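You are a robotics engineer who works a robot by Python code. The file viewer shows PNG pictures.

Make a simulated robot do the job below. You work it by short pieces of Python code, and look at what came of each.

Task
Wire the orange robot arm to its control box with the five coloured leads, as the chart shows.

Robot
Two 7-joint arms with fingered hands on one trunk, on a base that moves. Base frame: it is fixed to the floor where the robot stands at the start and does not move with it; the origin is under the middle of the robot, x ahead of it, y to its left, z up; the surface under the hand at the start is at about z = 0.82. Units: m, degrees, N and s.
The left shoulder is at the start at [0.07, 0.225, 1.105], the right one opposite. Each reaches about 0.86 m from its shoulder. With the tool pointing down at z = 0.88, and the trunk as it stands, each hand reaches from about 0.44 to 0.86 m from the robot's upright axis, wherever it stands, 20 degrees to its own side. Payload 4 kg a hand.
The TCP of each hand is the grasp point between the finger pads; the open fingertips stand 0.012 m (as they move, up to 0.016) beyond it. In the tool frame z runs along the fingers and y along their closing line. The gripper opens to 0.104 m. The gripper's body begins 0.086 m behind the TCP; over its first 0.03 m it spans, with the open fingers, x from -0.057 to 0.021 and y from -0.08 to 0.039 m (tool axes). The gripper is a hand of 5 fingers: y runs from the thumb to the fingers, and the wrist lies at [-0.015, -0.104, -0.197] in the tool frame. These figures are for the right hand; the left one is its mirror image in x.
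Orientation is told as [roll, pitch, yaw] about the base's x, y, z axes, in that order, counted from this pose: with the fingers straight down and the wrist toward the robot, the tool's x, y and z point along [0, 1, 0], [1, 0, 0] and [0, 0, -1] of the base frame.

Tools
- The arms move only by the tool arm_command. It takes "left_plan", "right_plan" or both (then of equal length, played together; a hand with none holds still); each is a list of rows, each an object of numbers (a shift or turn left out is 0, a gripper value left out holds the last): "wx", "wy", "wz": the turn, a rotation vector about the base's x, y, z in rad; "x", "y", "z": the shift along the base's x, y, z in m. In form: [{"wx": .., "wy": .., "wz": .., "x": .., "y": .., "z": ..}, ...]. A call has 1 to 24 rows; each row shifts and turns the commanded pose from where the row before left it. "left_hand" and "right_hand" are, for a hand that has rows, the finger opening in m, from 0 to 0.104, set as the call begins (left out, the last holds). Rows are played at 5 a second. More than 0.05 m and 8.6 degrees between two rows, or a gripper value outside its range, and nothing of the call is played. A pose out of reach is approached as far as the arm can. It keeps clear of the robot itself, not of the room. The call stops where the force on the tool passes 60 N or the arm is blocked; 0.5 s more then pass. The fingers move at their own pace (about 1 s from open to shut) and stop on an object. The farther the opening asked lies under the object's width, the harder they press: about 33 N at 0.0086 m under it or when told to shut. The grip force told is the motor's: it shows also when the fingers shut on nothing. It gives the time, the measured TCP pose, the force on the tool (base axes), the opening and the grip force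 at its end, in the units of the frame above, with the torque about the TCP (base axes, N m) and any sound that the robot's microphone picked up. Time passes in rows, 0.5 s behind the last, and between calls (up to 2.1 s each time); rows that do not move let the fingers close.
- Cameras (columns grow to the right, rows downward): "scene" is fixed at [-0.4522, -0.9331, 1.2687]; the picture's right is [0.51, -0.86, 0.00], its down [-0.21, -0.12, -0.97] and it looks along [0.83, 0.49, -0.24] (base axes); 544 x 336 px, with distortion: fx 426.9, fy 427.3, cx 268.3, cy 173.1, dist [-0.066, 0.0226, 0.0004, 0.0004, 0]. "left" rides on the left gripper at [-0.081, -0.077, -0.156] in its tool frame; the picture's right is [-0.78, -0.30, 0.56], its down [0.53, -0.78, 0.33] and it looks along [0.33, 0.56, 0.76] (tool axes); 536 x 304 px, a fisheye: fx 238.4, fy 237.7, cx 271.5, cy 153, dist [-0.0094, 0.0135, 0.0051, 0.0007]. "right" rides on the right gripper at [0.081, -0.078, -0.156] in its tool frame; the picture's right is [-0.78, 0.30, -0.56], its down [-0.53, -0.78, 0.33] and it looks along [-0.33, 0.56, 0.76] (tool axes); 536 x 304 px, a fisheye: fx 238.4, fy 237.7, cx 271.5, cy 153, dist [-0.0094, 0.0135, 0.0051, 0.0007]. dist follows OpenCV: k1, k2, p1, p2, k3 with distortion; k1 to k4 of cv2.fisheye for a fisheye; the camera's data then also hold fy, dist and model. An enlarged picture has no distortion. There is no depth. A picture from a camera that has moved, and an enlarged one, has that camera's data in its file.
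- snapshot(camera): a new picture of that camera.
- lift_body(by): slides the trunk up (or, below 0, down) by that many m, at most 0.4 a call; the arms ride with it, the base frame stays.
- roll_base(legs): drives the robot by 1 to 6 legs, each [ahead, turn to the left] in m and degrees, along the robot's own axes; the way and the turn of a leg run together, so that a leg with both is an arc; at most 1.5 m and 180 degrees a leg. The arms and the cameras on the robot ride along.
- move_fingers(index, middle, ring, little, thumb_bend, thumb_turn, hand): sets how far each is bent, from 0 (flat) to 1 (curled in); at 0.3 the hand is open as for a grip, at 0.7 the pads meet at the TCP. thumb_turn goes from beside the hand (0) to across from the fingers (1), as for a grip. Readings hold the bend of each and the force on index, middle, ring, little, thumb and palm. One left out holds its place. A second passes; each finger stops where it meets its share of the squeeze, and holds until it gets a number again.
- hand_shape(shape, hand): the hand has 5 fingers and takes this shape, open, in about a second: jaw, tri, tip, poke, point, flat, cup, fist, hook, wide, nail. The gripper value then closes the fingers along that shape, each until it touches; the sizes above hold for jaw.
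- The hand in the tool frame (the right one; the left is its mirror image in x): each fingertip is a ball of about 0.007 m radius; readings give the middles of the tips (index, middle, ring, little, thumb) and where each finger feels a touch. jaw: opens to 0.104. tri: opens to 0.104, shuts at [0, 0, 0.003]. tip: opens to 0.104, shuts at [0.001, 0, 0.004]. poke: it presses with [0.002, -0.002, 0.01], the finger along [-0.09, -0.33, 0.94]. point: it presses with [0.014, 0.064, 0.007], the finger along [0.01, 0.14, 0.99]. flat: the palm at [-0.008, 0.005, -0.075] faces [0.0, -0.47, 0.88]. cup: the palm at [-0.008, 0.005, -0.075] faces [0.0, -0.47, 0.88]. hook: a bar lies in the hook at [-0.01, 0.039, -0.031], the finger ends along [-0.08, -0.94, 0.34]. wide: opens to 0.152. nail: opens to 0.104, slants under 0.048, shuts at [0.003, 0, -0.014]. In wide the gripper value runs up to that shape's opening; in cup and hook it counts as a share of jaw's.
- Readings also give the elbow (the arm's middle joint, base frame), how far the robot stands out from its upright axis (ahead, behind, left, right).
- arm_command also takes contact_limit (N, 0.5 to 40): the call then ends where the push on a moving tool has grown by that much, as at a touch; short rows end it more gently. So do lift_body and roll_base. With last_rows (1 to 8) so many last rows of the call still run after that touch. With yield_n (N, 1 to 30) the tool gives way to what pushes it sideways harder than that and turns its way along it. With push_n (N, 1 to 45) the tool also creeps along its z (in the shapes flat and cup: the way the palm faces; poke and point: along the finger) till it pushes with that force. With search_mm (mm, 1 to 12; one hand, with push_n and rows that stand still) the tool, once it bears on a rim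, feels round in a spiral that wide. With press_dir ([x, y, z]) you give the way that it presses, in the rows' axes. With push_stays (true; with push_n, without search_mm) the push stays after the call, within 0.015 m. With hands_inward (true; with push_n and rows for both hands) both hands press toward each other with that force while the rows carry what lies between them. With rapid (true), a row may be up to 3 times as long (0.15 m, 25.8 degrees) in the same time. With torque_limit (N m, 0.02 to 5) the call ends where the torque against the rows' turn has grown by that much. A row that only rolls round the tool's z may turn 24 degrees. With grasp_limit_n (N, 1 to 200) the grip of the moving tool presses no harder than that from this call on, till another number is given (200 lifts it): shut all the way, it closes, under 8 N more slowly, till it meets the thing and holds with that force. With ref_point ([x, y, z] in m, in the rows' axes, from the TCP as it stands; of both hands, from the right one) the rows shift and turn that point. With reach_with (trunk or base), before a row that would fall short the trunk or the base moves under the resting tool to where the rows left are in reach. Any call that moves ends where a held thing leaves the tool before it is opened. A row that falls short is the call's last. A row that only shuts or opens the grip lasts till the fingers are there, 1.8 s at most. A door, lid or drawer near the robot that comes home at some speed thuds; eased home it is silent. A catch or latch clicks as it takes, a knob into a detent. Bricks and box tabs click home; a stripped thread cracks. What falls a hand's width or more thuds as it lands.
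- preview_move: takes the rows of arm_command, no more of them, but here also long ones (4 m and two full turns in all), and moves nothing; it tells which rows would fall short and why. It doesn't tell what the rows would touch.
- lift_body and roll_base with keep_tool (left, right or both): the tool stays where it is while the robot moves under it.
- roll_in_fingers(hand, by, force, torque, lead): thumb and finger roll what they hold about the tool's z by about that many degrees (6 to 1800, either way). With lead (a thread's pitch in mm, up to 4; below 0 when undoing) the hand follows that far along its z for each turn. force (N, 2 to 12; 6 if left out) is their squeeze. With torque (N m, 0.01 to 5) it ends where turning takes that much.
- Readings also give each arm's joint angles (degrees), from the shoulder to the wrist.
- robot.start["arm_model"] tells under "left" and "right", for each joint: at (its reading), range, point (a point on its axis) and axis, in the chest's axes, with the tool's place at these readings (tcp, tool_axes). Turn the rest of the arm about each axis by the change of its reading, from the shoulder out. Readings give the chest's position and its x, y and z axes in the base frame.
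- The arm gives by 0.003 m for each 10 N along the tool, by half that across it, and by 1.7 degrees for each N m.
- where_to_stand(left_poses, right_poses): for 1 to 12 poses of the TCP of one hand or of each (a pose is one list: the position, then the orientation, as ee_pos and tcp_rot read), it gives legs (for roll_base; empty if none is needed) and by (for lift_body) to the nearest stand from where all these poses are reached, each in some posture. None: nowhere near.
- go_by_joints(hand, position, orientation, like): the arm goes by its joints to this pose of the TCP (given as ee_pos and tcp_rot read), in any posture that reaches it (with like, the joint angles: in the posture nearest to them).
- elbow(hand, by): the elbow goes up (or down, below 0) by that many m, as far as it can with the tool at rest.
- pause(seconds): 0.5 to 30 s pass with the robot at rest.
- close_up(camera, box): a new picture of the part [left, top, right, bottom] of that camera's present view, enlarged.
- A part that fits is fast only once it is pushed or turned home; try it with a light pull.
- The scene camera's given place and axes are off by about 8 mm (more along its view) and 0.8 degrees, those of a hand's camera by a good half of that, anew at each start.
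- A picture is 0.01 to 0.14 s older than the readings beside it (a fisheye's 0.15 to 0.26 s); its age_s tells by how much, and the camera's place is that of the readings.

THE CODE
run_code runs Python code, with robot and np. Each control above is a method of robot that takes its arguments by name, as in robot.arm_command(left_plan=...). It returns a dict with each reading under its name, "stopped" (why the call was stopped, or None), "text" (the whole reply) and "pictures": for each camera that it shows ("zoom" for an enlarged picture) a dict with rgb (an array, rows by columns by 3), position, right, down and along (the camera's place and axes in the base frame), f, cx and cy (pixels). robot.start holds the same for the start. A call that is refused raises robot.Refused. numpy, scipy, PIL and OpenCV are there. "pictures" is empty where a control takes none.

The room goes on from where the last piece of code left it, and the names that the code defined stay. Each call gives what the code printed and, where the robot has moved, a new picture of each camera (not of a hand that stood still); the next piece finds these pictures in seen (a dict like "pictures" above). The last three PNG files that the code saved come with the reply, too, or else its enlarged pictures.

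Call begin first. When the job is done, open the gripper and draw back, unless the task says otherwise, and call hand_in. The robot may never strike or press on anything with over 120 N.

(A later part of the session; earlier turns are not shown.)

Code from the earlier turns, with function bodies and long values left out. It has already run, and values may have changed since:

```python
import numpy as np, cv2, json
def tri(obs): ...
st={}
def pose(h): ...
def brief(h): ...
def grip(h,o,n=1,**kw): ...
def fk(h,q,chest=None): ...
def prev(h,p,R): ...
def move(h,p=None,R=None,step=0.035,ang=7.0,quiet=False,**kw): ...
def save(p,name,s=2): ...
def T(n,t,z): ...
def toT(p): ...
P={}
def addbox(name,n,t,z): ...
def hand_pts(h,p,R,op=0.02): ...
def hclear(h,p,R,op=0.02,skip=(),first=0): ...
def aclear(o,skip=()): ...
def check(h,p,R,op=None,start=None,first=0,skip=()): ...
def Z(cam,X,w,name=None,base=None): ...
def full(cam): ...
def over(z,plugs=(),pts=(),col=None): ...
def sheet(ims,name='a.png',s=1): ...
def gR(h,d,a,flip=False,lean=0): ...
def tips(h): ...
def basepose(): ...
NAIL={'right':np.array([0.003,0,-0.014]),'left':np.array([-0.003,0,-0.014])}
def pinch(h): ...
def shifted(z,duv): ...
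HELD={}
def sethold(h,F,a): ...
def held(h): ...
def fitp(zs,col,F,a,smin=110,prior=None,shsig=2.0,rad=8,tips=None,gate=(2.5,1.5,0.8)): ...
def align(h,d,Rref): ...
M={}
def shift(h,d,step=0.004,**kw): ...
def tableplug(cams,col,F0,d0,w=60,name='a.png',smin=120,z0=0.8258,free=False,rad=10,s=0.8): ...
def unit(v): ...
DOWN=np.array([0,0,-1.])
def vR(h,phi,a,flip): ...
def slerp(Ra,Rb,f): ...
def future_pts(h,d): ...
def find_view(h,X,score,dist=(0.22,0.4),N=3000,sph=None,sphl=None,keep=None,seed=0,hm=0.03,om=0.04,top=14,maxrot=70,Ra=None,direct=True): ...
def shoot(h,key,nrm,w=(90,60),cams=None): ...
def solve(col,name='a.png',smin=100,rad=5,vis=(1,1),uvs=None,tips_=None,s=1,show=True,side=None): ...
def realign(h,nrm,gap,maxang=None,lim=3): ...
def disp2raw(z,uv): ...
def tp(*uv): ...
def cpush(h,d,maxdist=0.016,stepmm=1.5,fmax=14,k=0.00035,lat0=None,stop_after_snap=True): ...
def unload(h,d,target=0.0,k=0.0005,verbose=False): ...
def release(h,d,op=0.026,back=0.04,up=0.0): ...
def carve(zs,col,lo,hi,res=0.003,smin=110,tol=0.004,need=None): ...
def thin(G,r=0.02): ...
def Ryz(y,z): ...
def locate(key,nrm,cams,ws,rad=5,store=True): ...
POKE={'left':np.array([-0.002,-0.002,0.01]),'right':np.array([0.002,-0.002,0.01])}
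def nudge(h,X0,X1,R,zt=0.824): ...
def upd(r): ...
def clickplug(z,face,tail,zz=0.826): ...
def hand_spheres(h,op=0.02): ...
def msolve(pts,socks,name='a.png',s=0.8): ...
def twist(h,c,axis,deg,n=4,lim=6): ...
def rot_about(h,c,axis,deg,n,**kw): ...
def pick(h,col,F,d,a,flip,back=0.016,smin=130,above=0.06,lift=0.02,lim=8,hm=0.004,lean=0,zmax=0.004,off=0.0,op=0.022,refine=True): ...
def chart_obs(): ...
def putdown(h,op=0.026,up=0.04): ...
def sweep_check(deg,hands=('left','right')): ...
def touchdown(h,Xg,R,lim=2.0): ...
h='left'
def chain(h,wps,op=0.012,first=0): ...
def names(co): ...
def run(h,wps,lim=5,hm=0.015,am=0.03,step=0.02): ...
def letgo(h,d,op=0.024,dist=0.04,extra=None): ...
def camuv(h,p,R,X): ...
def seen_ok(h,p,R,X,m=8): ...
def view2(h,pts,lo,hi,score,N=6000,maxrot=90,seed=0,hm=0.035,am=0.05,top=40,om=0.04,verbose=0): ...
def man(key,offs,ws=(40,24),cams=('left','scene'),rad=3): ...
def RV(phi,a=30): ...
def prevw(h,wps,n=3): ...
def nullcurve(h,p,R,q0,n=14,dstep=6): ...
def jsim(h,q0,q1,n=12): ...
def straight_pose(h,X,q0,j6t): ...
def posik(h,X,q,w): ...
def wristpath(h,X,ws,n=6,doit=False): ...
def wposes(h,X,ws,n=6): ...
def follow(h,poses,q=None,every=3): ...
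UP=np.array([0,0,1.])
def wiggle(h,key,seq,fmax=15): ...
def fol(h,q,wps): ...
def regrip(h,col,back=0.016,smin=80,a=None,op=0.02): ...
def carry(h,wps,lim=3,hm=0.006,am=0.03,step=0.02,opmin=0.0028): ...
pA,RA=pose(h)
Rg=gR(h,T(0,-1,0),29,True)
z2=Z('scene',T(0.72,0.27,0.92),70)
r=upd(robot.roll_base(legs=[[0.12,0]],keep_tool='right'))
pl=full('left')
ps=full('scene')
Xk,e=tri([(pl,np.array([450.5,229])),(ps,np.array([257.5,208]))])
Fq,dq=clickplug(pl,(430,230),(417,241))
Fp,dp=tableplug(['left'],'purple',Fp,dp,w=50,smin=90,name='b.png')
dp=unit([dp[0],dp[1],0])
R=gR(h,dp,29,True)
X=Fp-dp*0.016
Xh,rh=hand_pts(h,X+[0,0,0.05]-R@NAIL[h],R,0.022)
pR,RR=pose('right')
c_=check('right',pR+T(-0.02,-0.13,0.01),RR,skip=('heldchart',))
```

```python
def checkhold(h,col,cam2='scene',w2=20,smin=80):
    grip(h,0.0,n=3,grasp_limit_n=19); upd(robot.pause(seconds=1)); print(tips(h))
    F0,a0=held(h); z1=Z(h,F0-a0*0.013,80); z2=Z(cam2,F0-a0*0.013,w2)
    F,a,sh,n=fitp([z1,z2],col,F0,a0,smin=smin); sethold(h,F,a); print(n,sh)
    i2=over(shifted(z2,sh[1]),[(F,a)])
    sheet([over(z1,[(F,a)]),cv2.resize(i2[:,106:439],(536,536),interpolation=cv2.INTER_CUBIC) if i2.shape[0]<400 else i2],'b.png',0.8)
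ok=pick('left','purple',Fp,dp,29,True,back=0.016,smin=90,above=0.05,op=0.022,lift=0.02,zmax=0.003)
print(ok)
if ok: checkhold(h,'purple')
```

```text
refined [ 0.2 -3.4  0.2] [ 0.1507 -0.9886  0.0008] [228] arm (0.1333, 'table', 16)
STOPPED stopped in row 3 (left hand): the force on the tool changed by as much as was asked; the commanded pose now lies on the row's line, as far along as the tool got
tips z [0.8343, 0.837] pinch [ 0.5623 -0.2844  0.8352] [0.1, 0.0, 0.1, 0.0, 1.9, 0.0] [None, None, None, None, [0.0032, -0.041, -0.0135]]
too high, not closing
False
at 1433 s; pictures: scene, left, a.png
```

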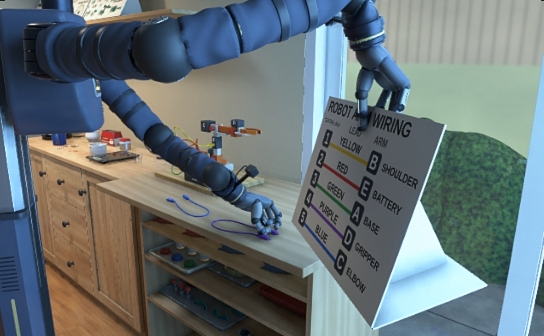

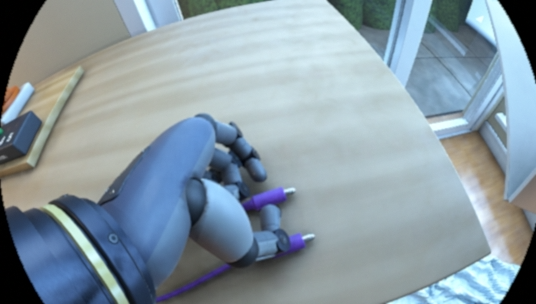

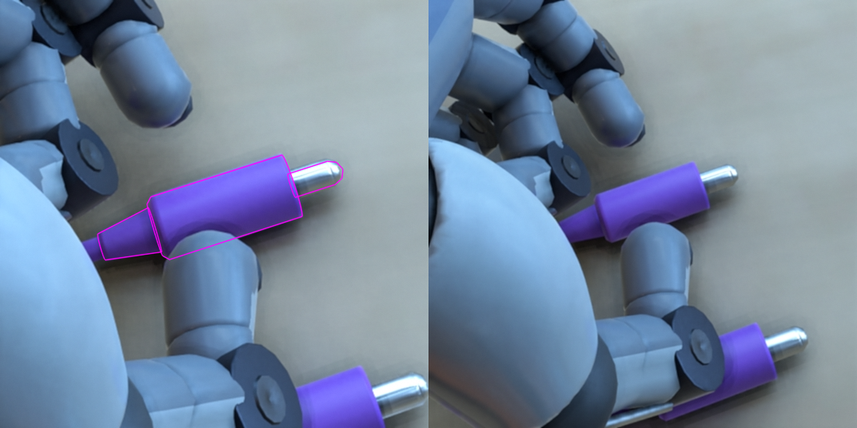

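```python
print(POKE)
shift(h,[0,0,0.05],step=0.01); upd(robot.pause(seconds=0.5))
Fq,dq=tableplug(['left'],'purple',Fq+T(0,-0.003,0),dq,w=60,smin=90,name='b.png')
Fp,dp=tableplug(['left'],'purple',Fp+T(0,-0.003,0),dp,w=60,smin=90,name=None)
```

```text
{'left': array([-0.002, -0.002,  0.01 ]), 'right': array([ 0.002, -0.002,  0.01 ])}
purple F [ 0.523  -0.3056  0.8259] a [ 0.1616 -0.9868 -0.0064] n [260] sh []
purple F [ 0.5629 -0.2991  0.8258] a [ 0.1525 -0.9883 -0.0085] n [162] sh []
at 1435 s; pictures: scene, left, b.png
```

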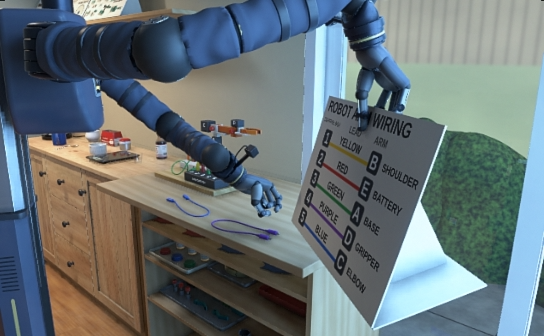

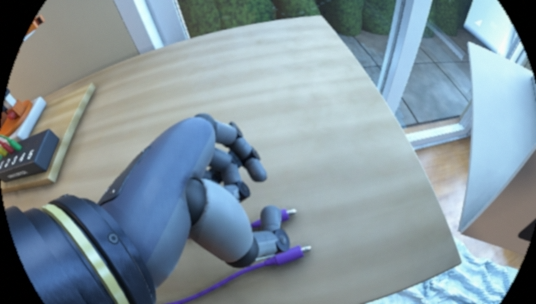

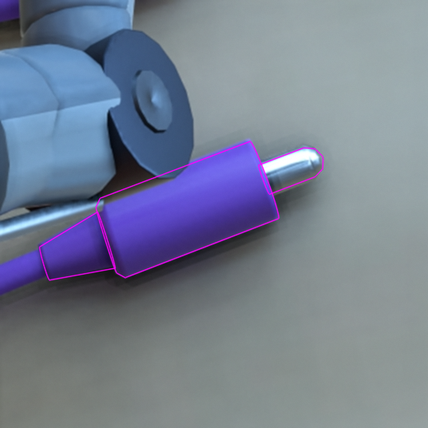

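```python
upd(robot.hand_shape(shape='poke',hand='left')); print(st['left_fingertips'])
Rn=gR(h,dp,15,True); mid=(Fp-dp*0.017+Fq-dq*0.017)/2; yv=np.cross(UP,dp)
nudge(h,mid,mid+yv*0.032,Rn)
shift(h,[0,0,0.02],step=0.01)
upd(robot.hand_shape(shape='nail',hand='left')); grip(h,0.022,n=3,grasp_limit_n=8); upd(robot.pause(seconds=0.5))
z=Z('left',Fp+yv*0.01,110); save(z,'a.png',1); print(st['left_joint angles'])
```

```text
[[-0.0019, 0.0065, 0.0047], [0.009, -0.0033, -0.042], [0.0251, -0.0065, -0.0501], [0.0383, -0.0097, -0.0566], [-0.01, 0.0, -0.0385]]
left at [ 0.4707 -0.3876  0.8726] [-14.4   0.1  -3.3] err 0.0017 0.2 F [0.0, -1.0, 0.3] q [53.1, -11.5, -86.0, 65.7, 13.5, -91.4, 122.5]
finger z 0.8236080715011205 None
[58.4, -8.4, -86.2, 69.2, 18.8, -92.5, 121.5]
at 1449 s; pictures: scene, left, a.png
```

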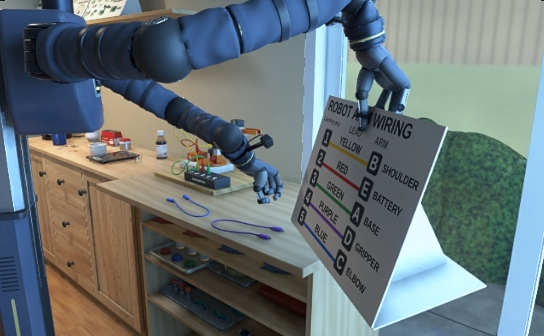

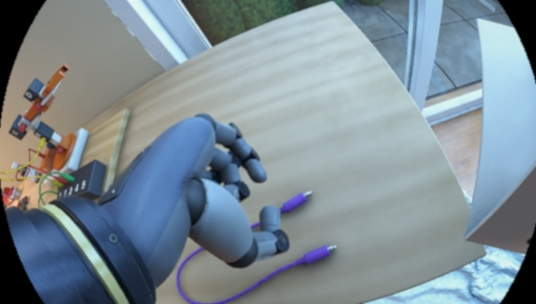

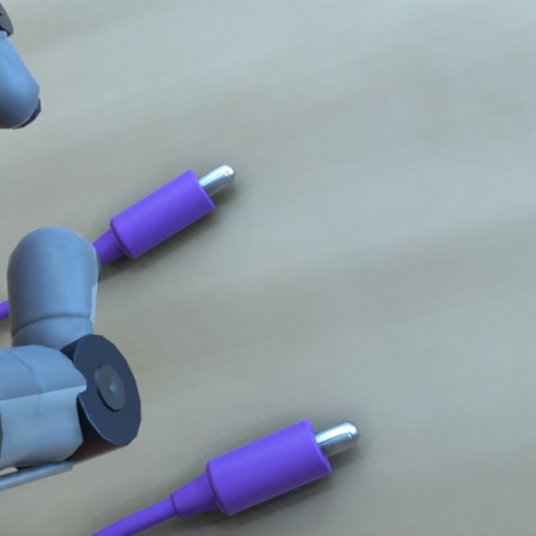

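```python
Fp,dp=clickplug(z,(202,189),(121,238))
Fp,dp=tableplug(['left'],'purple',Fp,dp,w=60,smin=90,name=None); dp=unit([dp[0],dp[1],0])
R=gR(h,dp,29,True); X=Fp-dp*0.016
chain(h,[(X+[0,0,0.05],R),(X+[0,0,0.002],R)],op=0.022,first=8)
ok=pick('left','purple',Fp,dp,29,True,back=0.016,smin=90,above=0.05,op=0.022,lift=0.02,zmax=0.003)
print(ok)
if ok: checkhold(h,'purple')
```

```text
click [ 0.589  -0.2936  0.826 ] [ 0.2758 -0.9612  0.    ] len 0.025
purple F [ 0.5894 -0.2938  0.8256] a [ 0.301  -0.9532 -0.0264] n [260] sh []
[ 0.5846 -0.2786  0.8756] {'hand': (0.0523, 'table', 15), 'arm': (0.1667, 'heldchart', 16), 'oth': 0.287, 'ik': 0.0, 'q': array([ 52.,  -7., -88.,  66.,   7., -84., 140.])}
[ 0.5846 -0.2786  0.8276] {'hand': (0.0043, 'table', 15), 'arm': (0.1215, 'table', 16), 'oth': 0.318, 'ik': 0.0, 'q': array([ 49., -10., -91.,  57.,   4., -77., 142.])}
refined [-1.8  1.   0.2] [ 0.2903 -0.9569 -0.0032] [238] arm (0.1349, 'table', 16)
STOPPED stopped in row 7 (left hand): the force on the tool changed by as much as was asked; the commanded pose now lies on the row's line, as far along as the tool got
tips z [0.8283, 0.829] pinch [ 0.5824 -0.2779  0.8284] [0.0, 0.0, 0.0, 0.1, 1.6, 0.1] [None, None, None, None, [0.0023, -0.0209, -0.007]]
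op 0.0082 gf 3.6 idx [-0.0044  0.0096 -0.0144] th [-0.0029 -0.0134 -0.0163] ff [3.2, 0.0, 0.0, 0.0, 3.2, 0.0] [[-0.0024, 0.0041, -0.0134], None, None, None, [-0.0034, -0.0067, -0.0149]]
op 0.0068 gf 3.9 idx [-0.0044  0.0096 -0.0144] th [-0.0022 -0.0133 -0.0155] ff [2.3, 0.0, 0.1, 0.1, 2.6, 0.0]
True
op 0.0061 gf 8.6 idx [-0.0044  0.0096 -0.0144] th [-0.0032 -0.0131 -0.0149] ff [6.2, 0.1, 0.0, 0.1, 6.6, 0.0]
held F [-0.0153 -0.0024 -0.004 ] a [-0.8864 -0.0237  0.4624] tilt 27.5 side -1.4 back 15.1 off [ 1.9 -0.3  3.7]
[265, 83] [[-0.      0.    ]
 [ 9.4648  8.8761]]
at 1460 s; pictures: scene, left, a.png, b.png
```

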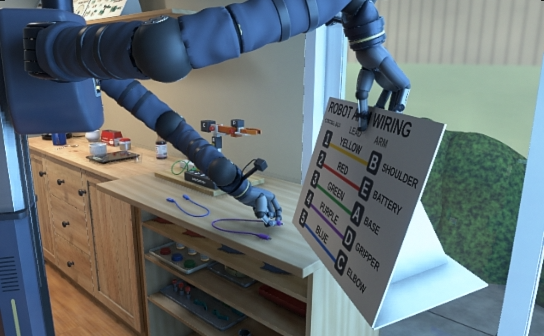

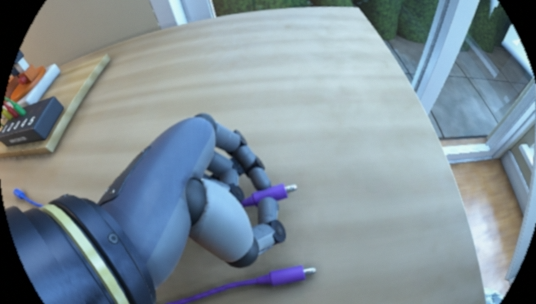

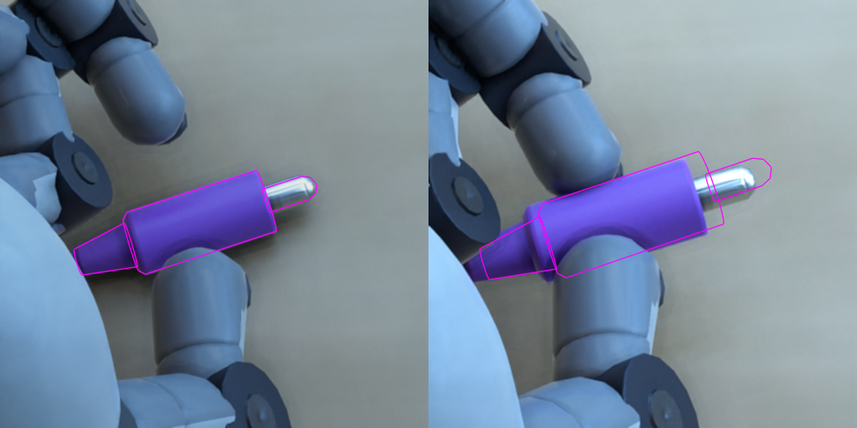

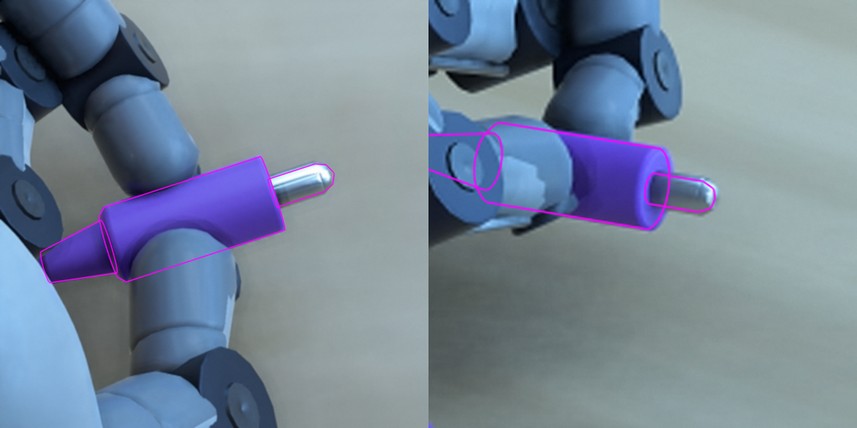

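```python
P['s4']=T(0.7250,0.1470,0.8728)
save(Z('scene',T(0.70,0.24,0.91),60),'a.png',2)
pA,RA=pose(h); Rins=align(h,DOWN,vR(h,48,27,True))
wps=[(T(0.62,-0.24,0.89),slerp(RA,Rins,0.1)),(T(0.67,-0.10,0.92),slerp(RA,Rins,0.5)),(T(0.69,0.05,0.93),slerp(RA,Rins,0.95)),(T(0.722,0.14,0.925),Rins)]
chain(h,wps+[(P['s4']+[0,0,0.016],Rins)],op=0.012,first=7)
```

```text
[ 0.62 -0.24  0.89] {'hand': (0.0292, 'table', 7), 'arm': (0.1526, 'table', 16), 'oth': 0.325, 'ik': 0.0, 'q': array([ 55.,   0., -88.,  73.,  10., -87., 128.])}
[ 0.67 -0.1   0.92] {'hand': (0.0614, 'table', 7), 'arm': (0.1285, 'yl1', 6), 'oth': 0.33, 'ik': 0.0, 'q': array([  66.,   16.,  -99.,   92.,   19., -101.,   97.])}
[0.69 0.05 0.93] {'hand': (0.0546, 'box', 7), 'arm': (0.1251, 'yl1', 6), 'oth': 0.33, 'ik': 0.0, 'q': array([  75.,   26., -122.,  109.,   14., -110.,   70.])}
[0.722 0.14  0.925] {'hand': (0.0166, 'p3', 7), 'arm': (0.1186, 'yl1', 10), 'oth': 0.33, 'ik': 0.0, 'q': array([  78.,   39., -132.,  114.,    6., -104.,   69.])}
[0.725  0.147  0.8888] {'hand': (0.0078, 'box', 7), 'arm': (0.1022, 'yl1', 9), 'oth': 0.33, 'ik': 0.0, 'q': array([  74.,   38., -133.,  109.,    4., -101.,   72.])}
at 1460 s; pictures: a.png
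```

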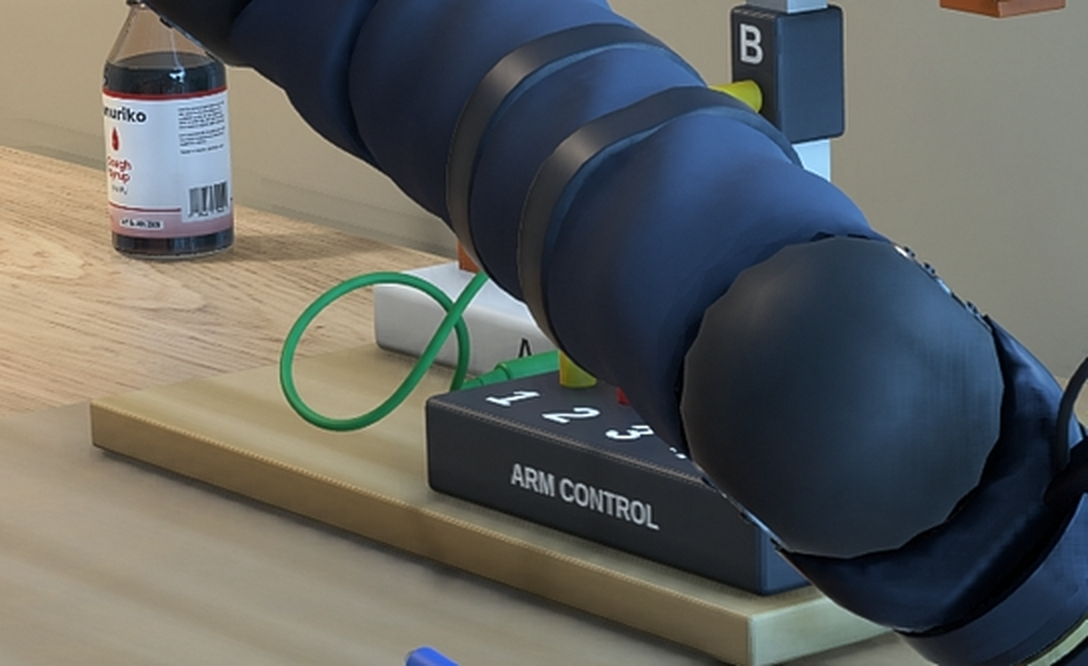

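```python
print(st['left_elbow'],st['left_joint angles'])
run(h,wps[:1],lim=3)
r=upd(robot.elbow(hand='left',by=-0.09)); print(r['stopped'],st['left_elbow'],st['left_joint angles'],aclear(fk(h,st['left_joint angles'])[2]),st['left_opening'])
chain(h,wps[1:]+[(P['s4']+[0,0,0.016],Rins)],op=0.012,first=7)
```

```text
[0.514, -0.0178, 1.0776] [49.4, -7.6, -88.7, 61.9, 4.3, -79.7, 140.1]
[ 0.619  -0.2391  0.8904] [ 0.5  0.3 -0.1] 0.0061 8.9 [55.1, 0.3, -88.1, 73.6, 10.3, -87.3, 128.1]
None [0.4597, 0.024, 1.017] [30.0, -9.1, -51.3, 73.6, -25.0, -83.6, 99.8] (0.1356, 'table', 6) 0.0045
[ 0.67 -0.1   0.92] {'hand': (0.0614, 'table', 7), 'arm': (0.1337, 'table', 6), 'oth': 0.324, 'ik': 0.0, 'q': array([  34.,   10.,  -59.,   92.,  -20., -101.,   63.])}
[0.69 0.05 0.93] {'hand': (0.0546, 'box', 7), 'arm': (0.0931, 'yl1', 6), 'oth': 0.33, 'ik': 0.0, 'q': array([  37.,   32.,  -76.,  109.,  -23., -107.,   33.])}
[0.722 0.14  0.925] {'hand': (0.0166, 'p3', 7), 'arm': (0.0923, 'yl1', 6), 'oth': 0.33, 'ik': 0.0, 'q': array([ 34.,  48., -76., 114., -22., -99.,  34.])}
[0.725  0.147  0.8888] {'hand': (0.0078, 'box', 7), 'arm': (0.1062, 'yl1', 6), 'oth': 0.33, 'ik': 0.0, 'q': array([ 32.,  47., -78., 109., -24., -95.,  38.])}
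at 1466 s; pictures: scene, left
```

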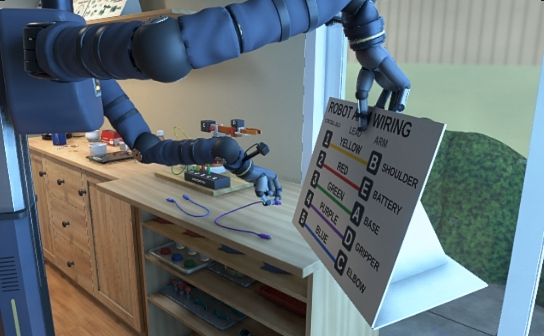

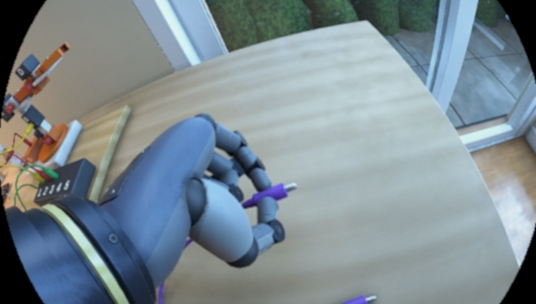

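```python
print(tips(h))
ok=carry(h,wps[1:]); print(ok); upd(robot.pause(seconds=0.6))
if ok: shoot(h,'s4',DOWN,w=(80,24),cams=['left','scene']); solve('purple',smin=80);
```

```text
op 0.0045 gf 8.8 idx [-0.0033  0.0076 -0.0133] th [-0.0031 -0.0123 -0.015 ] ff [11.1, 0.0, 0.0, 0.0, 12.3, 0.0]
[ 0.6692 -0.0997  0.9209] [-0.2 -0.1 -1.2] 0.0045 8.7 [38.7, 11.9, -64.4, 92.5, -13.5, -102.7, 68.0]
[0.6919 0.0486 0.93  ] [-0.5  0.4 -0.4] 0.0045 8.7 [43.3, 33.0, -83.2, 108.6, -16.8, -108.4, 38.4]
[0.7219 0.1409 0.9238] [-0.7  0.1 -0.5] 0.0045 8.4 [41.0, 48.3, -85.1, 114.1, -18.7, -100.7, 38.8]
True
held F [-0.0171 -0.0019 -0.0038] a [-0.9495  0.0176  0.3132] tilt 18.3 side 1.0 back 16.5 off [1.8 0.1 5.4]
ring [10.2, 9.6] dP [-0.3  1.3 -0. ] e [ 0.3 -0.3 -0.1 -0.4] n [201, 63] res [ 0.2 -0.2 -0.1 -0.3]
tip gap 24.2 mm lat [2.9 6.4 0. ] a [-0.0739 -0.1448 -0.9867] ang 9.4
at 1489 s; pictures: scene, left, a.png
```

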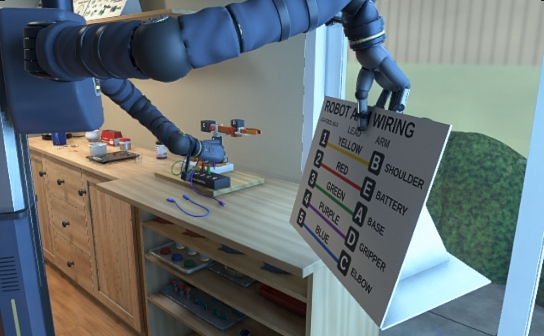

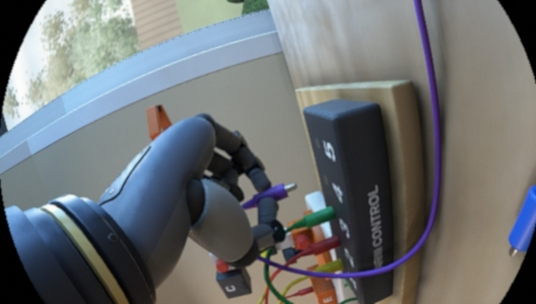

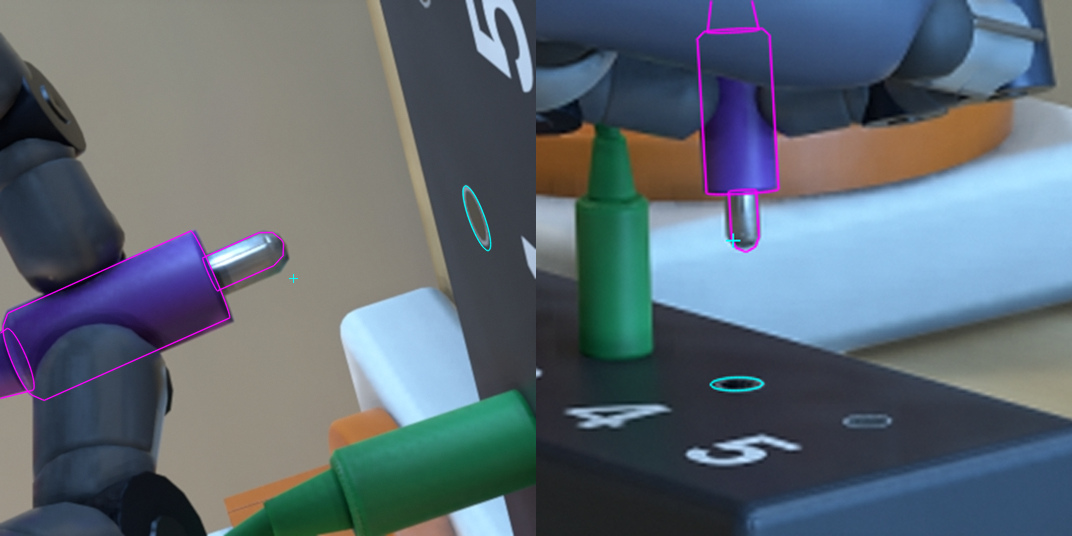

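```python
P['s4']=M['X'].copy()
aT=unit(HELD[h][1]*0.7+0.3*np.array([-0.8864,-0.0237,0.4624])); HELD[h]=(HELD[h][0],aT)
realign(h,DOWN,0.010); upd(robot.pause(seconds=0.6))
p_,R_=pose(h); Xh,rh=hand_pts(h,p_+DOWN*0.021,R_,0.012); print('camera clearance inserted',(Xh[21,2]-rh[21]-0.8205),toT(Xh[21]))
shoot(h,'s4',DOWN,w=(80,24),cams=['left','scene']); solve('purple',smin=80,rad=3);
```

```text
clear now/inserted (0.014, 'p3', 7) (0.0092, 'box', 7)
camera clearance inserted 0.02364121217512516 [0.5402 0.0722 0.8671]
held F [-0.0178 -0.0017 -0.0028] a [-0.9426  0.0086  0.3337] tilt 19.5 side 0.5 back 17.6 off [2.  0.4 5.6]
ring [5.0, 8.6] dP [ 0.7 -0.1 -0.4] e [ 0.2 -0.3 -0.2 -0.3] n [281, 49] res [-0.   0.1  0.   0.1]
tip gap 9.9 mm lat [0.9 0.  0. ] a [-0.0188 -0.0207 -0.9996] ang 1.6
at 1494 s; pictures: scene, left, a.png
```

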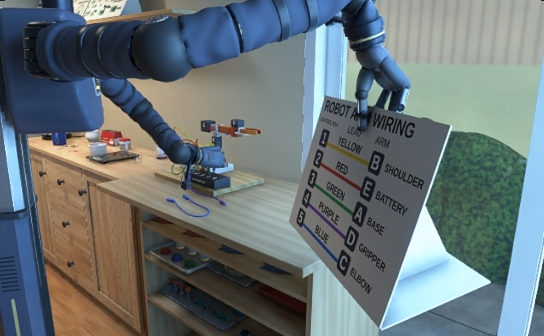

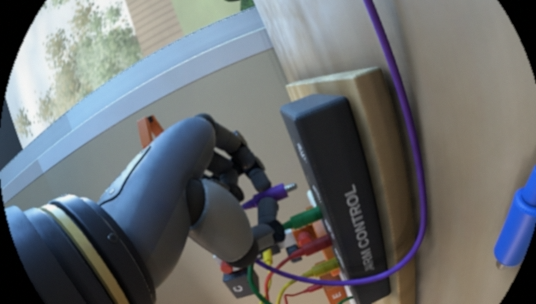

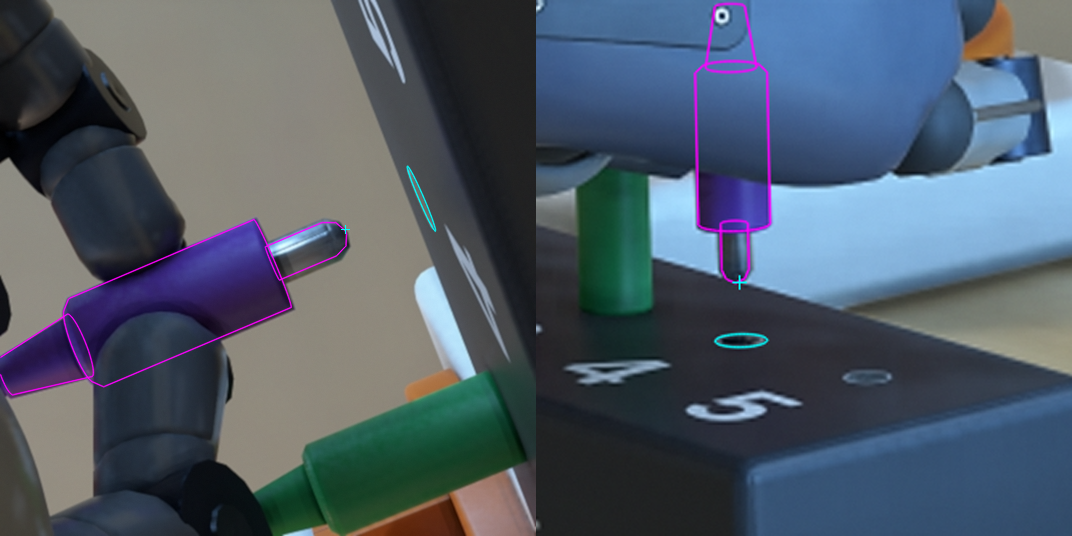

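```python
shift(h,DOWN*0.006+M['lat']*0.8,step=0.002,contact_limit=3)
sn=cpush(h,DOWN,maxdist=0.026,stepmm=1.5,fmax=14); print(sn)
```

```text
1.0 mm  F 0.1 lat [-0.1 -0.2  0. ] gf 8.8 [7.7, 0.0, 0.1, 0.0, 7.9, 0.0]  []
4.0 mm  F -0.1 lat [-0.1 -0.4  0. ] gf 8.5 [7.7, 0.0, 0.1, 0.0, 7.9, 0.0]  []
3.5 mm  F 0.5 lat [-0.3 -0.2  0. ] gf 8.6 [7.8, 0.0, 0.1, 0.0, 8.2, 0.0]  []
6.6 mm  F 1.7 lat [ 0.6 -0.2  0. ] gf 14.1 [12.4, 0.0, 0.0, 0.1, 11.3, 0.1]  []
7.7 mm  F 2.3 lat [-0.1  0.7  0. ] gf 18.9 [15.7, 0.1, 0.0, 0.1, 17.1, 0.0]  []
8.3 mm  F 4.3 lat [ 0.  -0.2  0. ] gf 19.1 [16.0, 0.0, 0.0, 0.0, 16.7, 0.0]  []
9.2 mm  F 5.1 lat [-0.1  0.3  0. ] gf 18.8 [16.4, 0.0, 0.0, 0.0, 16.8, 0.1]  []
9.3 mm  F 7.1 lat [-0.3  1.   0. ] gf 18.9 [16.4, 0.1, 0.1, 0.0, 16.5, 0.1]  []
9.7 mm  F 9.8 lat [0.  0.7 0. ] gf 18.7 [16.9, 0.0, 0.1, 0.0, 18.0, 0.1]  []
10.6 mm  F 10.7 lat [0.9 0.8 0. ] gf 19.6 [17.4, 0.1, 0.0, 0.0, 18.2, 0.1]  []
14.5 mm  F 8.0 lat [-0.8  0.8  0. ] gf 18.9 [16.7, 0.0, 0.1, 0.0, 17.9, 0.0]  ['heard: snap']
15.5 mm  F 8.8 lat [-1.4 -0.2  0. ] gf 18.8 [17.2, 0.0, 0.0, 0.0, 18.6, 0.0]  []
15.7 mm  F 12.1 lat [-0.4  0.6  0. ] gf 19.4 [17.2, 0.0, 0.0, 0.0, 18.4, 0.0]  []
17.0 mm  F 14.8 lat [-0.4 -0.3  0. ] gf 19.2 [18.5, 0.0, 0.1, 0.0, 18.4, 0.0]  []
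True
at 1516 s; pictures: scene, left
```

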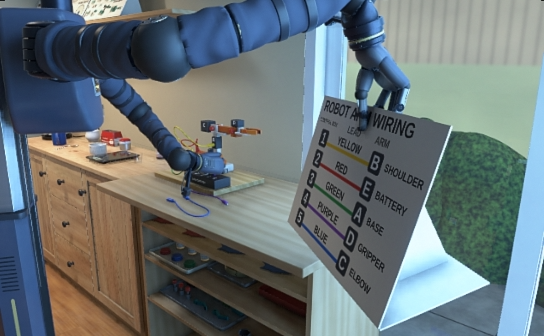

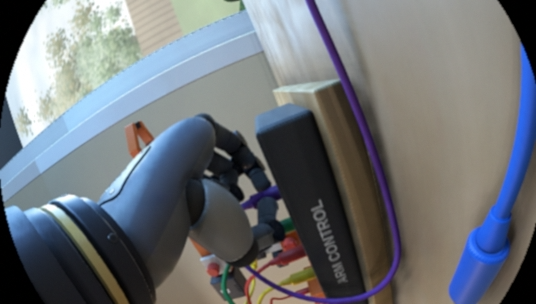

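```python
letgo(h,DOWN,op=0.023,dist=0.05)
upd(robot.pause(seconds=0.5))
z1=Z('left',P['s4']+[0,0,0.025],130); z2=Z('scene',P['s4']+[0,0,0.0],55)
sheet([z1['rgb'],cv2.resize(z2['rgb'],None,fx=1.6,fy=1.6,interpolation=cv2.INTER_CUBIC)],'a.png',1)
```

```text
F [ 0.6 -1.5  2.1] p [0.7331 0.1549 0.8875]
open F [-0.  -0.4  0.3] [0.0, 0.1, 0.0, 0.1, 0.0, 0.0]
back None [0.6918 0.1105 0.9053] [-0.9, -0.1, -0.6]
at 1523 s; pictures: scene, left, a.png
```

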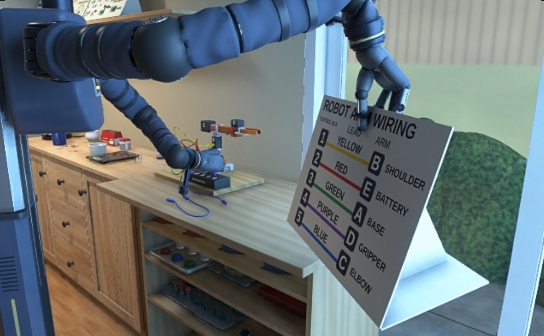

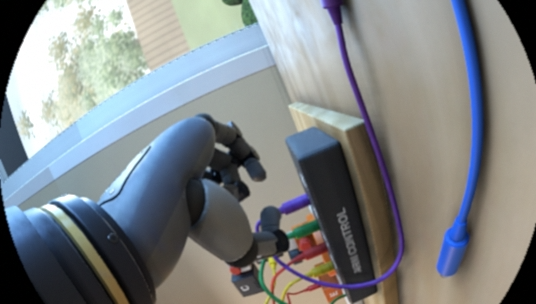

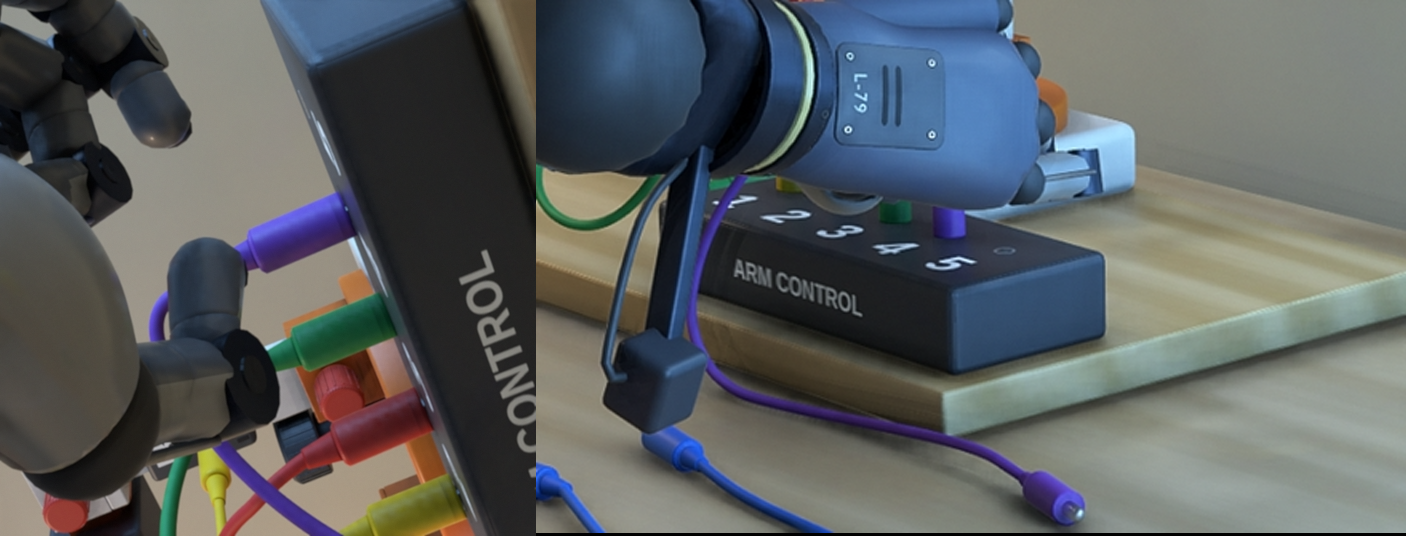

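```python
addbox('p4',(0.72,0.732),(0.142,0.154),(0.872,0.94))
pA,RA=pose(h); Rg=gR(h,T(-0.3,-1,0),29,True)
wps=[(T(0.675,0.075,0.925),RA),(T(0.64,0.02,0.94),slerp(RA,Rg,0.5)),(T(0.62,0.0,0.91),Rg)]
chain(h,wps,op=0.023)
print(run(h,wps,lim=2.5)); upd(robot.pause(seconds=0.6))
z=Z('left',T(0.635,-0.01,0.826),110); save(z,'a.png',1)
```

```text
[0.675 0.075 0.925] {'hand': (0.0377, 'box', 0), 'arm': (0.0835, 'yl1', 6), 'oth': 0.33, 'ik': 0.0, 'q': array([  41.,   33.,  -88.,  109.,  -24., -113.,   31.])}
[0.64 0.02 0.94] {'hand': (0.0538, 'box', 5), 'arm': (0.085, 'yl1', 6), 'oth': 0.33, 'ik': 0.0, 'q': array([  32.,   36.,  -62.,  122.,   -2., -100.,   55.])}
[0.62 0.   0.91] {'hand': (0.0546, 'box', 15), 'arm': (0.1071, 'yl1', 6), 'oth': 0.33, 'ik': 0.0, 'q': array([ 11.,  46., -43., 122.,  13., -56.,  82.])}
[0.6751 0.075  0.9247] [-0.8  0.7 -0.8] 0.0229 0.1 [41.7, 33.3, -88.3, 108.8, -23.3, -113.4, 31.7]
[0.6391 0.0202 0.9417] [-0.5 -0.1 -0.9] 0.0229 0.1 [31.9, 36.0, -62.0, 122.2, -1.2, -99.9, 55.1]
[0.6224 0.0018 0.9096] [ 0.3  0.6 -0.3] 0.0229 0.1 [11.3, 46.9, -43.8, 121.5, 12.7, -55.1, 83.4]
True
at 1532 s; pictures: scene, left, a.png
```

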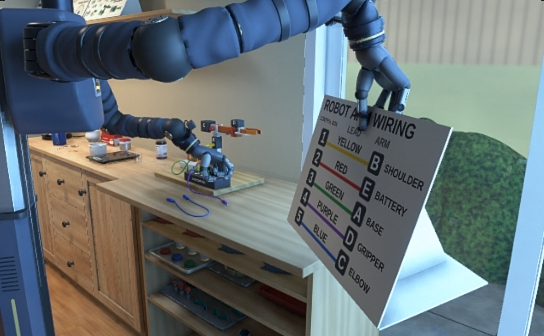

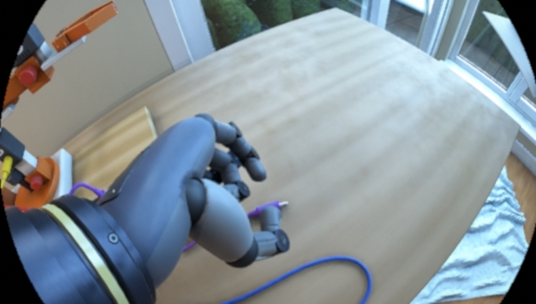

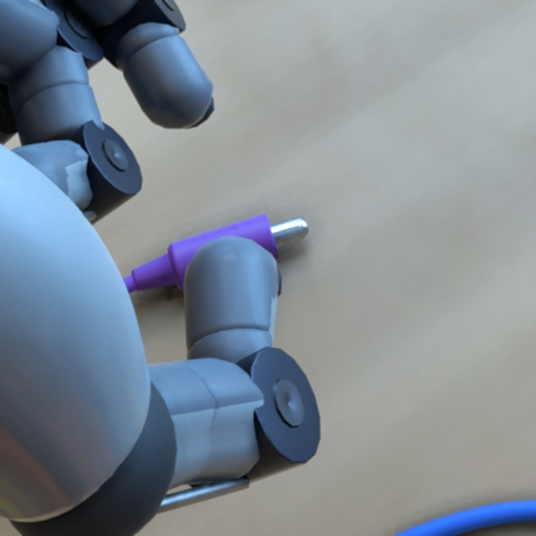

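```python
Fp,dp=clickplug(z,(272,236),(174,267))
R=gR(h,dp,29,True); X=Fp-dp*0.016
chain(h,[(X+[0,0,0.05],R),(X+[0,0,0.002],R)],op=0.022,first=8); print(hclear(h,X-R@NAIL[h],R,0.022,skip=('table',)))
ok=pick('left','purple',Fp,dp,29,True,back=0.016,smin=90,above=0.05,op=0.022,lift=0.02,zmax=0.003)
print(ok)
if ok: checkhold(h,'purple')
```

```text
click [ 0.6362 -0.0154  0.826 ] [-0.3093 -0.951   0.    ] len 0.025
[ 0.6411 -0.0002  0.876 ] {'hand': (0.036, 'box', 15), 'arm': (0.1218, 'yl2', 15), 'oth': 0.33, 'ik': 0.0, 'q': array([ 12.,  46., -45., 113.,  14., -48.,  80.])}
[ 0.6411 -0.0002  0.828 ] {'hand': (0.0047, 'table', 15), 'arm': (0.1139, 'box', 16), 'oth': 0.33, 'ik': 0.0, 'q': array([ 10.,  43., -46., 106.,  10., -41.,  80.])}
(0.0125, 'box', 17)
refined [ 1.2 -0.2 -0.1] [-0.3119 -0.9501 -0.0004] [240] arm (0.1158, 'yl2', 15)
STOPPED stopped in row 6 (left hand): the force on the tool changed by as much as was asked; the commanded pose now lies on the row's line, as far along as the tool got
tips z [0.8275, 0.8291] pinch [0.6434 0.0002 0.8278] [0.0, 0.0, 0.0, 0.1, 0.6, 0.0] [None, None, None, None, [0.0021, -0.022, -0.0068]]
op 0.0068 gf 3.1 idx [-0.0048  0.0087 -0.0138] th [-0.002  -0.0131 -0.0162] ff [4.6, 0.0, 0.0, 0.1, 4.6, 0.1] [[-0.0029, 0.0042, -0.0123], None, None, None, [-0.0023, -0.007, -0.0129]]
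op 0.0062 gf 3.6 idx [-0.0048  0.0087 -0.0138] th [-0.001  -0.0131 -0.0138] ff [4.1, 0.0, 0.0, 0.0, 3.9, 0.1]
True
op 0.0058 gf 7.9 idx [-0.0047  0.0082 -0.0137] th [-0.0034 -0.0122 -0.0159] ff [7.5, 0.0, 0.0, 0.0, 7.3, 0.1]
held F [-0.0152 -0.0029 -0.0027] a [-0.8728 -0.1086  0.4759] tilt 28.4 side -6.2 back 15.6 off [2.4 0.8 4.7]
[265, 68] [[-0.     -0.    ]
 [ 1.6369 -3.7859]]
at 1542 s; pictures: scene, left, a.png, b.png
```

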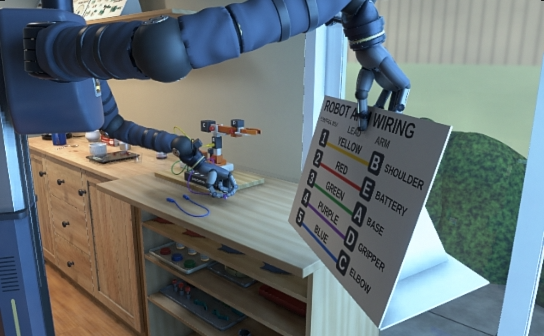

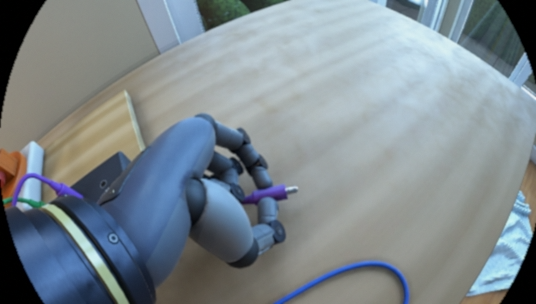

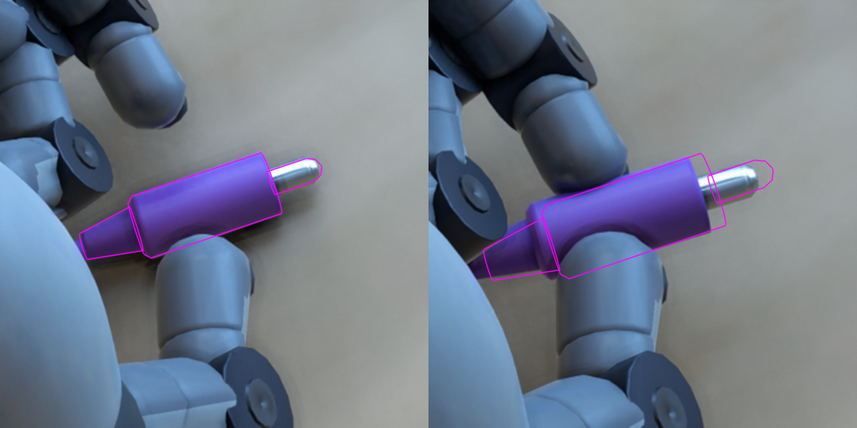

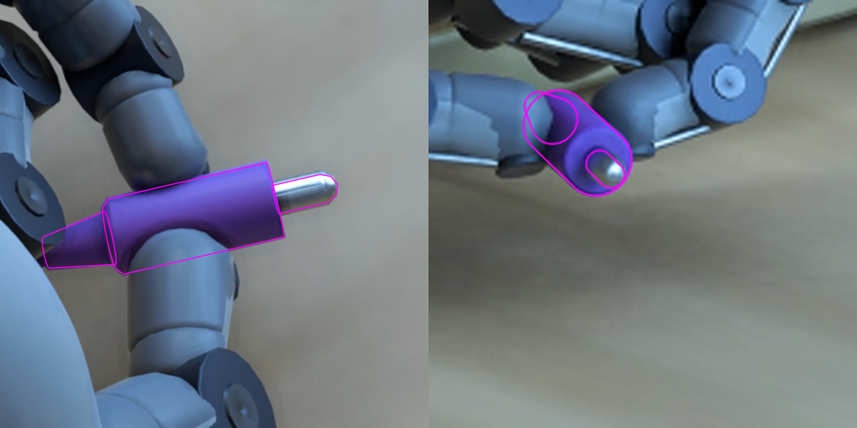

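```python
pA,RA=pose(h)
for phi in [15,25,35]:
    Rins=align(h,DOWN,vR(h,phi,27,True))
    wps=[(T(0.65,0.0,0.90),slerp(RA,Rins,0.1)),(T(0.69,0.05,1.0),slerp(RA,Rins,0.55)),(T(0.74,0.11,1.09),slerp(RA,Rins,0.95)),(T(0.80,0.14,1.115),Rins),(T(0.845,0.151,1.115),Rins)]
    print(phi); chain(h,wps+[(P['D']+[0,0,0.016],Rins)],op=0.012,first=0)
```

```text
15
[ 0.65 -0.    0.9 ] {'hand': (0.0335, 'box', 14), 'arm': (0.1181, 'yl2', 15), 'oth': 0.33, 'ik': 0.0, 'q': array([ 16.,  46., -46., 117.,  13., -55.,  74.])}
[0.69 0.05 1.  ] {'hand': (0.062, 'box', 14), 'arm': (0.1238, 'yl1', 11), 'oth': 0.33, 'ik': 0.0, 'q': array([ 31.,  56., -54., 130.,   6., -72.,  46.])}
[0.74 0.11 1.09] {'hand': (0.0806, 'toparm', 2), 'arm': (0.1353, 'yl1', 8), 'oth': 0.33, 'ik': 0.0, 'q': array([ 39.,  71., -58., 137.,  -0., -65.,  19.])}
[0.8   0.14  1.115] {'hand': (0.0506, 'Dm', 0), 'arm': (0.1635, 'yl1', 15), 'oth': 0.33, 'ik': 0.0, 'q': array([ 42.,  78., -56., 129.,   5., -52.,  14.])}
[0.845 0.151 1.115] {'hand': (0.0402, 'Dm', 7), 'arm': (0.1465, 'yl1', 15), 'oth': 0.33, 'ik': 0.0, 'q': array([ 44.,  77., -55., 120.,   9., -44.,  10.])}
[0.8466 0.1521 1.0791] {'hand': (0.0068, 'Dm', 7), 'arm': (0.1151, 'yl1', 16), 'oth': 0.33, 'ik': 0.0, 'q': array([ 40.,  76., -56., 118.,   1., -42.,  15.])}
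25
[ 0.65 -0.    0.9 ] {'hand': (0.0336, 'box', 14), 'arm': (0.1184, 'yl2', 15), 'oth': 0.33, 'ik': 0.0, 'q': array([ 17.,  46., -46., 117.,  13., -56.,  74.])}
[0.69 0.05 1.  ] {'hand': (0.0622, 'box', 14), 'arm': (0.117, 'yl1', 6), 'oth': 0.33, 'ik': 0.0, 'q': array([ 33.,  52., -55., 130.,   6., -80.,  47.])}
[0.74 0.11 1.09] {'hand': (0.0767, 'toparm', 2), 'arm': (0.1183, 'yl1', 6), 'oth': 0.33, 'ik': 0.0, 'q': array([ 43.,  64., -60., 136.,  -2., -81.,  20.])}
[0.8   0.14  1.115] {'hand': (0.0499, 'Dm', 0), 'arm': (0.1624, 'yl1', 9), 'oth': 0.33, 'ik': 0.0, 'q': array([ 46.,  72., -58., 129.,   3., -68.,  15.])}
[0.845 0.151 1.115] {'hand': (0.04, 'Dm', 7), 'arm': (0.1497, 'yl1', 14), 'oth': 0.33, 'ik': 0.0, 'q': array([ 47.,  72., -57., 121.,   6., -60.,  13.])}
[0.8466 0.1521 1.0791] {'hand': (0.0056, 'Dm', 7), 'arm': (0.1223, 'yl1', 14), 'oth': 0.33, 'ik': 0.0, 'q': array([ 43.,  71., -59., 119.,  -0., -58.,  17.])}
35
[ 0.65 -0.    0.9 ] {'hand': (0.0336, 'box', 14), 'arm': (0.1188, 'yl2', 15), 'oth': 0.33, 'ik': 0.0, 'q': array([ 17.,  46., -46., 117.,  14., -58.,  75.])}
[0.69 0.05 1.  ] {'hand': (0.0625, 'box', 14), 'arm': (0.1042, 'yl1', 6), 'oth': 0.33, 'ik': 0.0, 'q': array([ 35.,  49., -56., 129.,   7., -88.,  49.])}
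[0.74 0.11 1.09] {'hand': (0.0731, 'toparm', 2), 'arm': (0.1035, 'yl1', 6), 'oth': 0.33, 'ik': 0.0, 'q': array([ 47.,  58., -64., 134.,  -3., -94.,  22.])}
[0.8   0.14  1.115] {'hand': (0.0493, 'Dm', 0), 'arm': (0.1372, 'yl1', 6), 'oth': 0.33, 'ik': 0.0, 'q': array([ 50.,  65., -61., 128.,   1., -82.,  17.])}
[0.845 0.151 1.115] {'hand': (0.0398, 'Dm', 7), 'arm': (0.1471, 'yl1', 12), 'oth': 0.33, 'ik': 0.0, 'q': array([ 51.,  66., -60., 120.,   4., -74.,  16.])}
[0.8466 0.1521 1.0791] {'hand': (0.0044, 'Dm', 7), 'arm': (0.1237, 'yl1', 13), 'oth': 0.33, 'ik': 0.0, 'q': array([ 47.,  65., -62., 118.,  -2., -72.,  20.])}
at 1542 s; pictures: none, as the robot has not moved
```

```python
Rins=align(h,DOWN,vR(h,22,27,True))
wps=[(T(0.65,0.0,0.90),slerp(RA,Rins,0.1)),(T(0.70,0.05,1.0),slerp(RA,Rins,0.55)),(T(0.75,0.11,1.09),slerp(RA,Rins,0.95)),(T(0.80,0.14,1.115),Rins),(T(0.845,0.151,1.112),Rins)]
ok=carry(h,wps[:4],lim=2.5); print(ok); upd(robot.pause(seconds=0.6))
save(Z('scene',T(0.77,0.18,1.0),90),'a.png',2)
```

```text
[0.6491 0.0008 0.9009] [-0.2 -0.5  0.9] 0.0058 8.6 [16.0, 45.9, -45.8, 117.1, 13.3, -56.3, 73.7]
[0.7012 0.0506 0.9989] [-0.   1.4 -0.1] 0.0056 8.4 [32.0, 53.5, -53.4, 128.3, 6.9, -76.2, 45.8]
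[0.7502 0.1105 1.0902] [ 1.1 -0.3  0.7] 0.0053 8.5 [40.9, 66.3, -57.9, 134.6, -0.4, -74.3, 18.8]
left at [ 0.823  -0.0328  1.1124] [ 61.5  -6.2 -80.2] err 0.0036 0.1 F [0.4, 0.3, -0.1] q [43.1, 72.7, -55.4, 129.3, 3.8, -63.8, 14.0]
[0.7984 0.1371 1.1164] [ 0.3  0.4 -0.1] 0.0052 8.9 [43.1, 72.7, -55.4, 129.3, 3.8, -63.8, 14.0]
True
at 1560 s; pictures: scene, left, a.png
```

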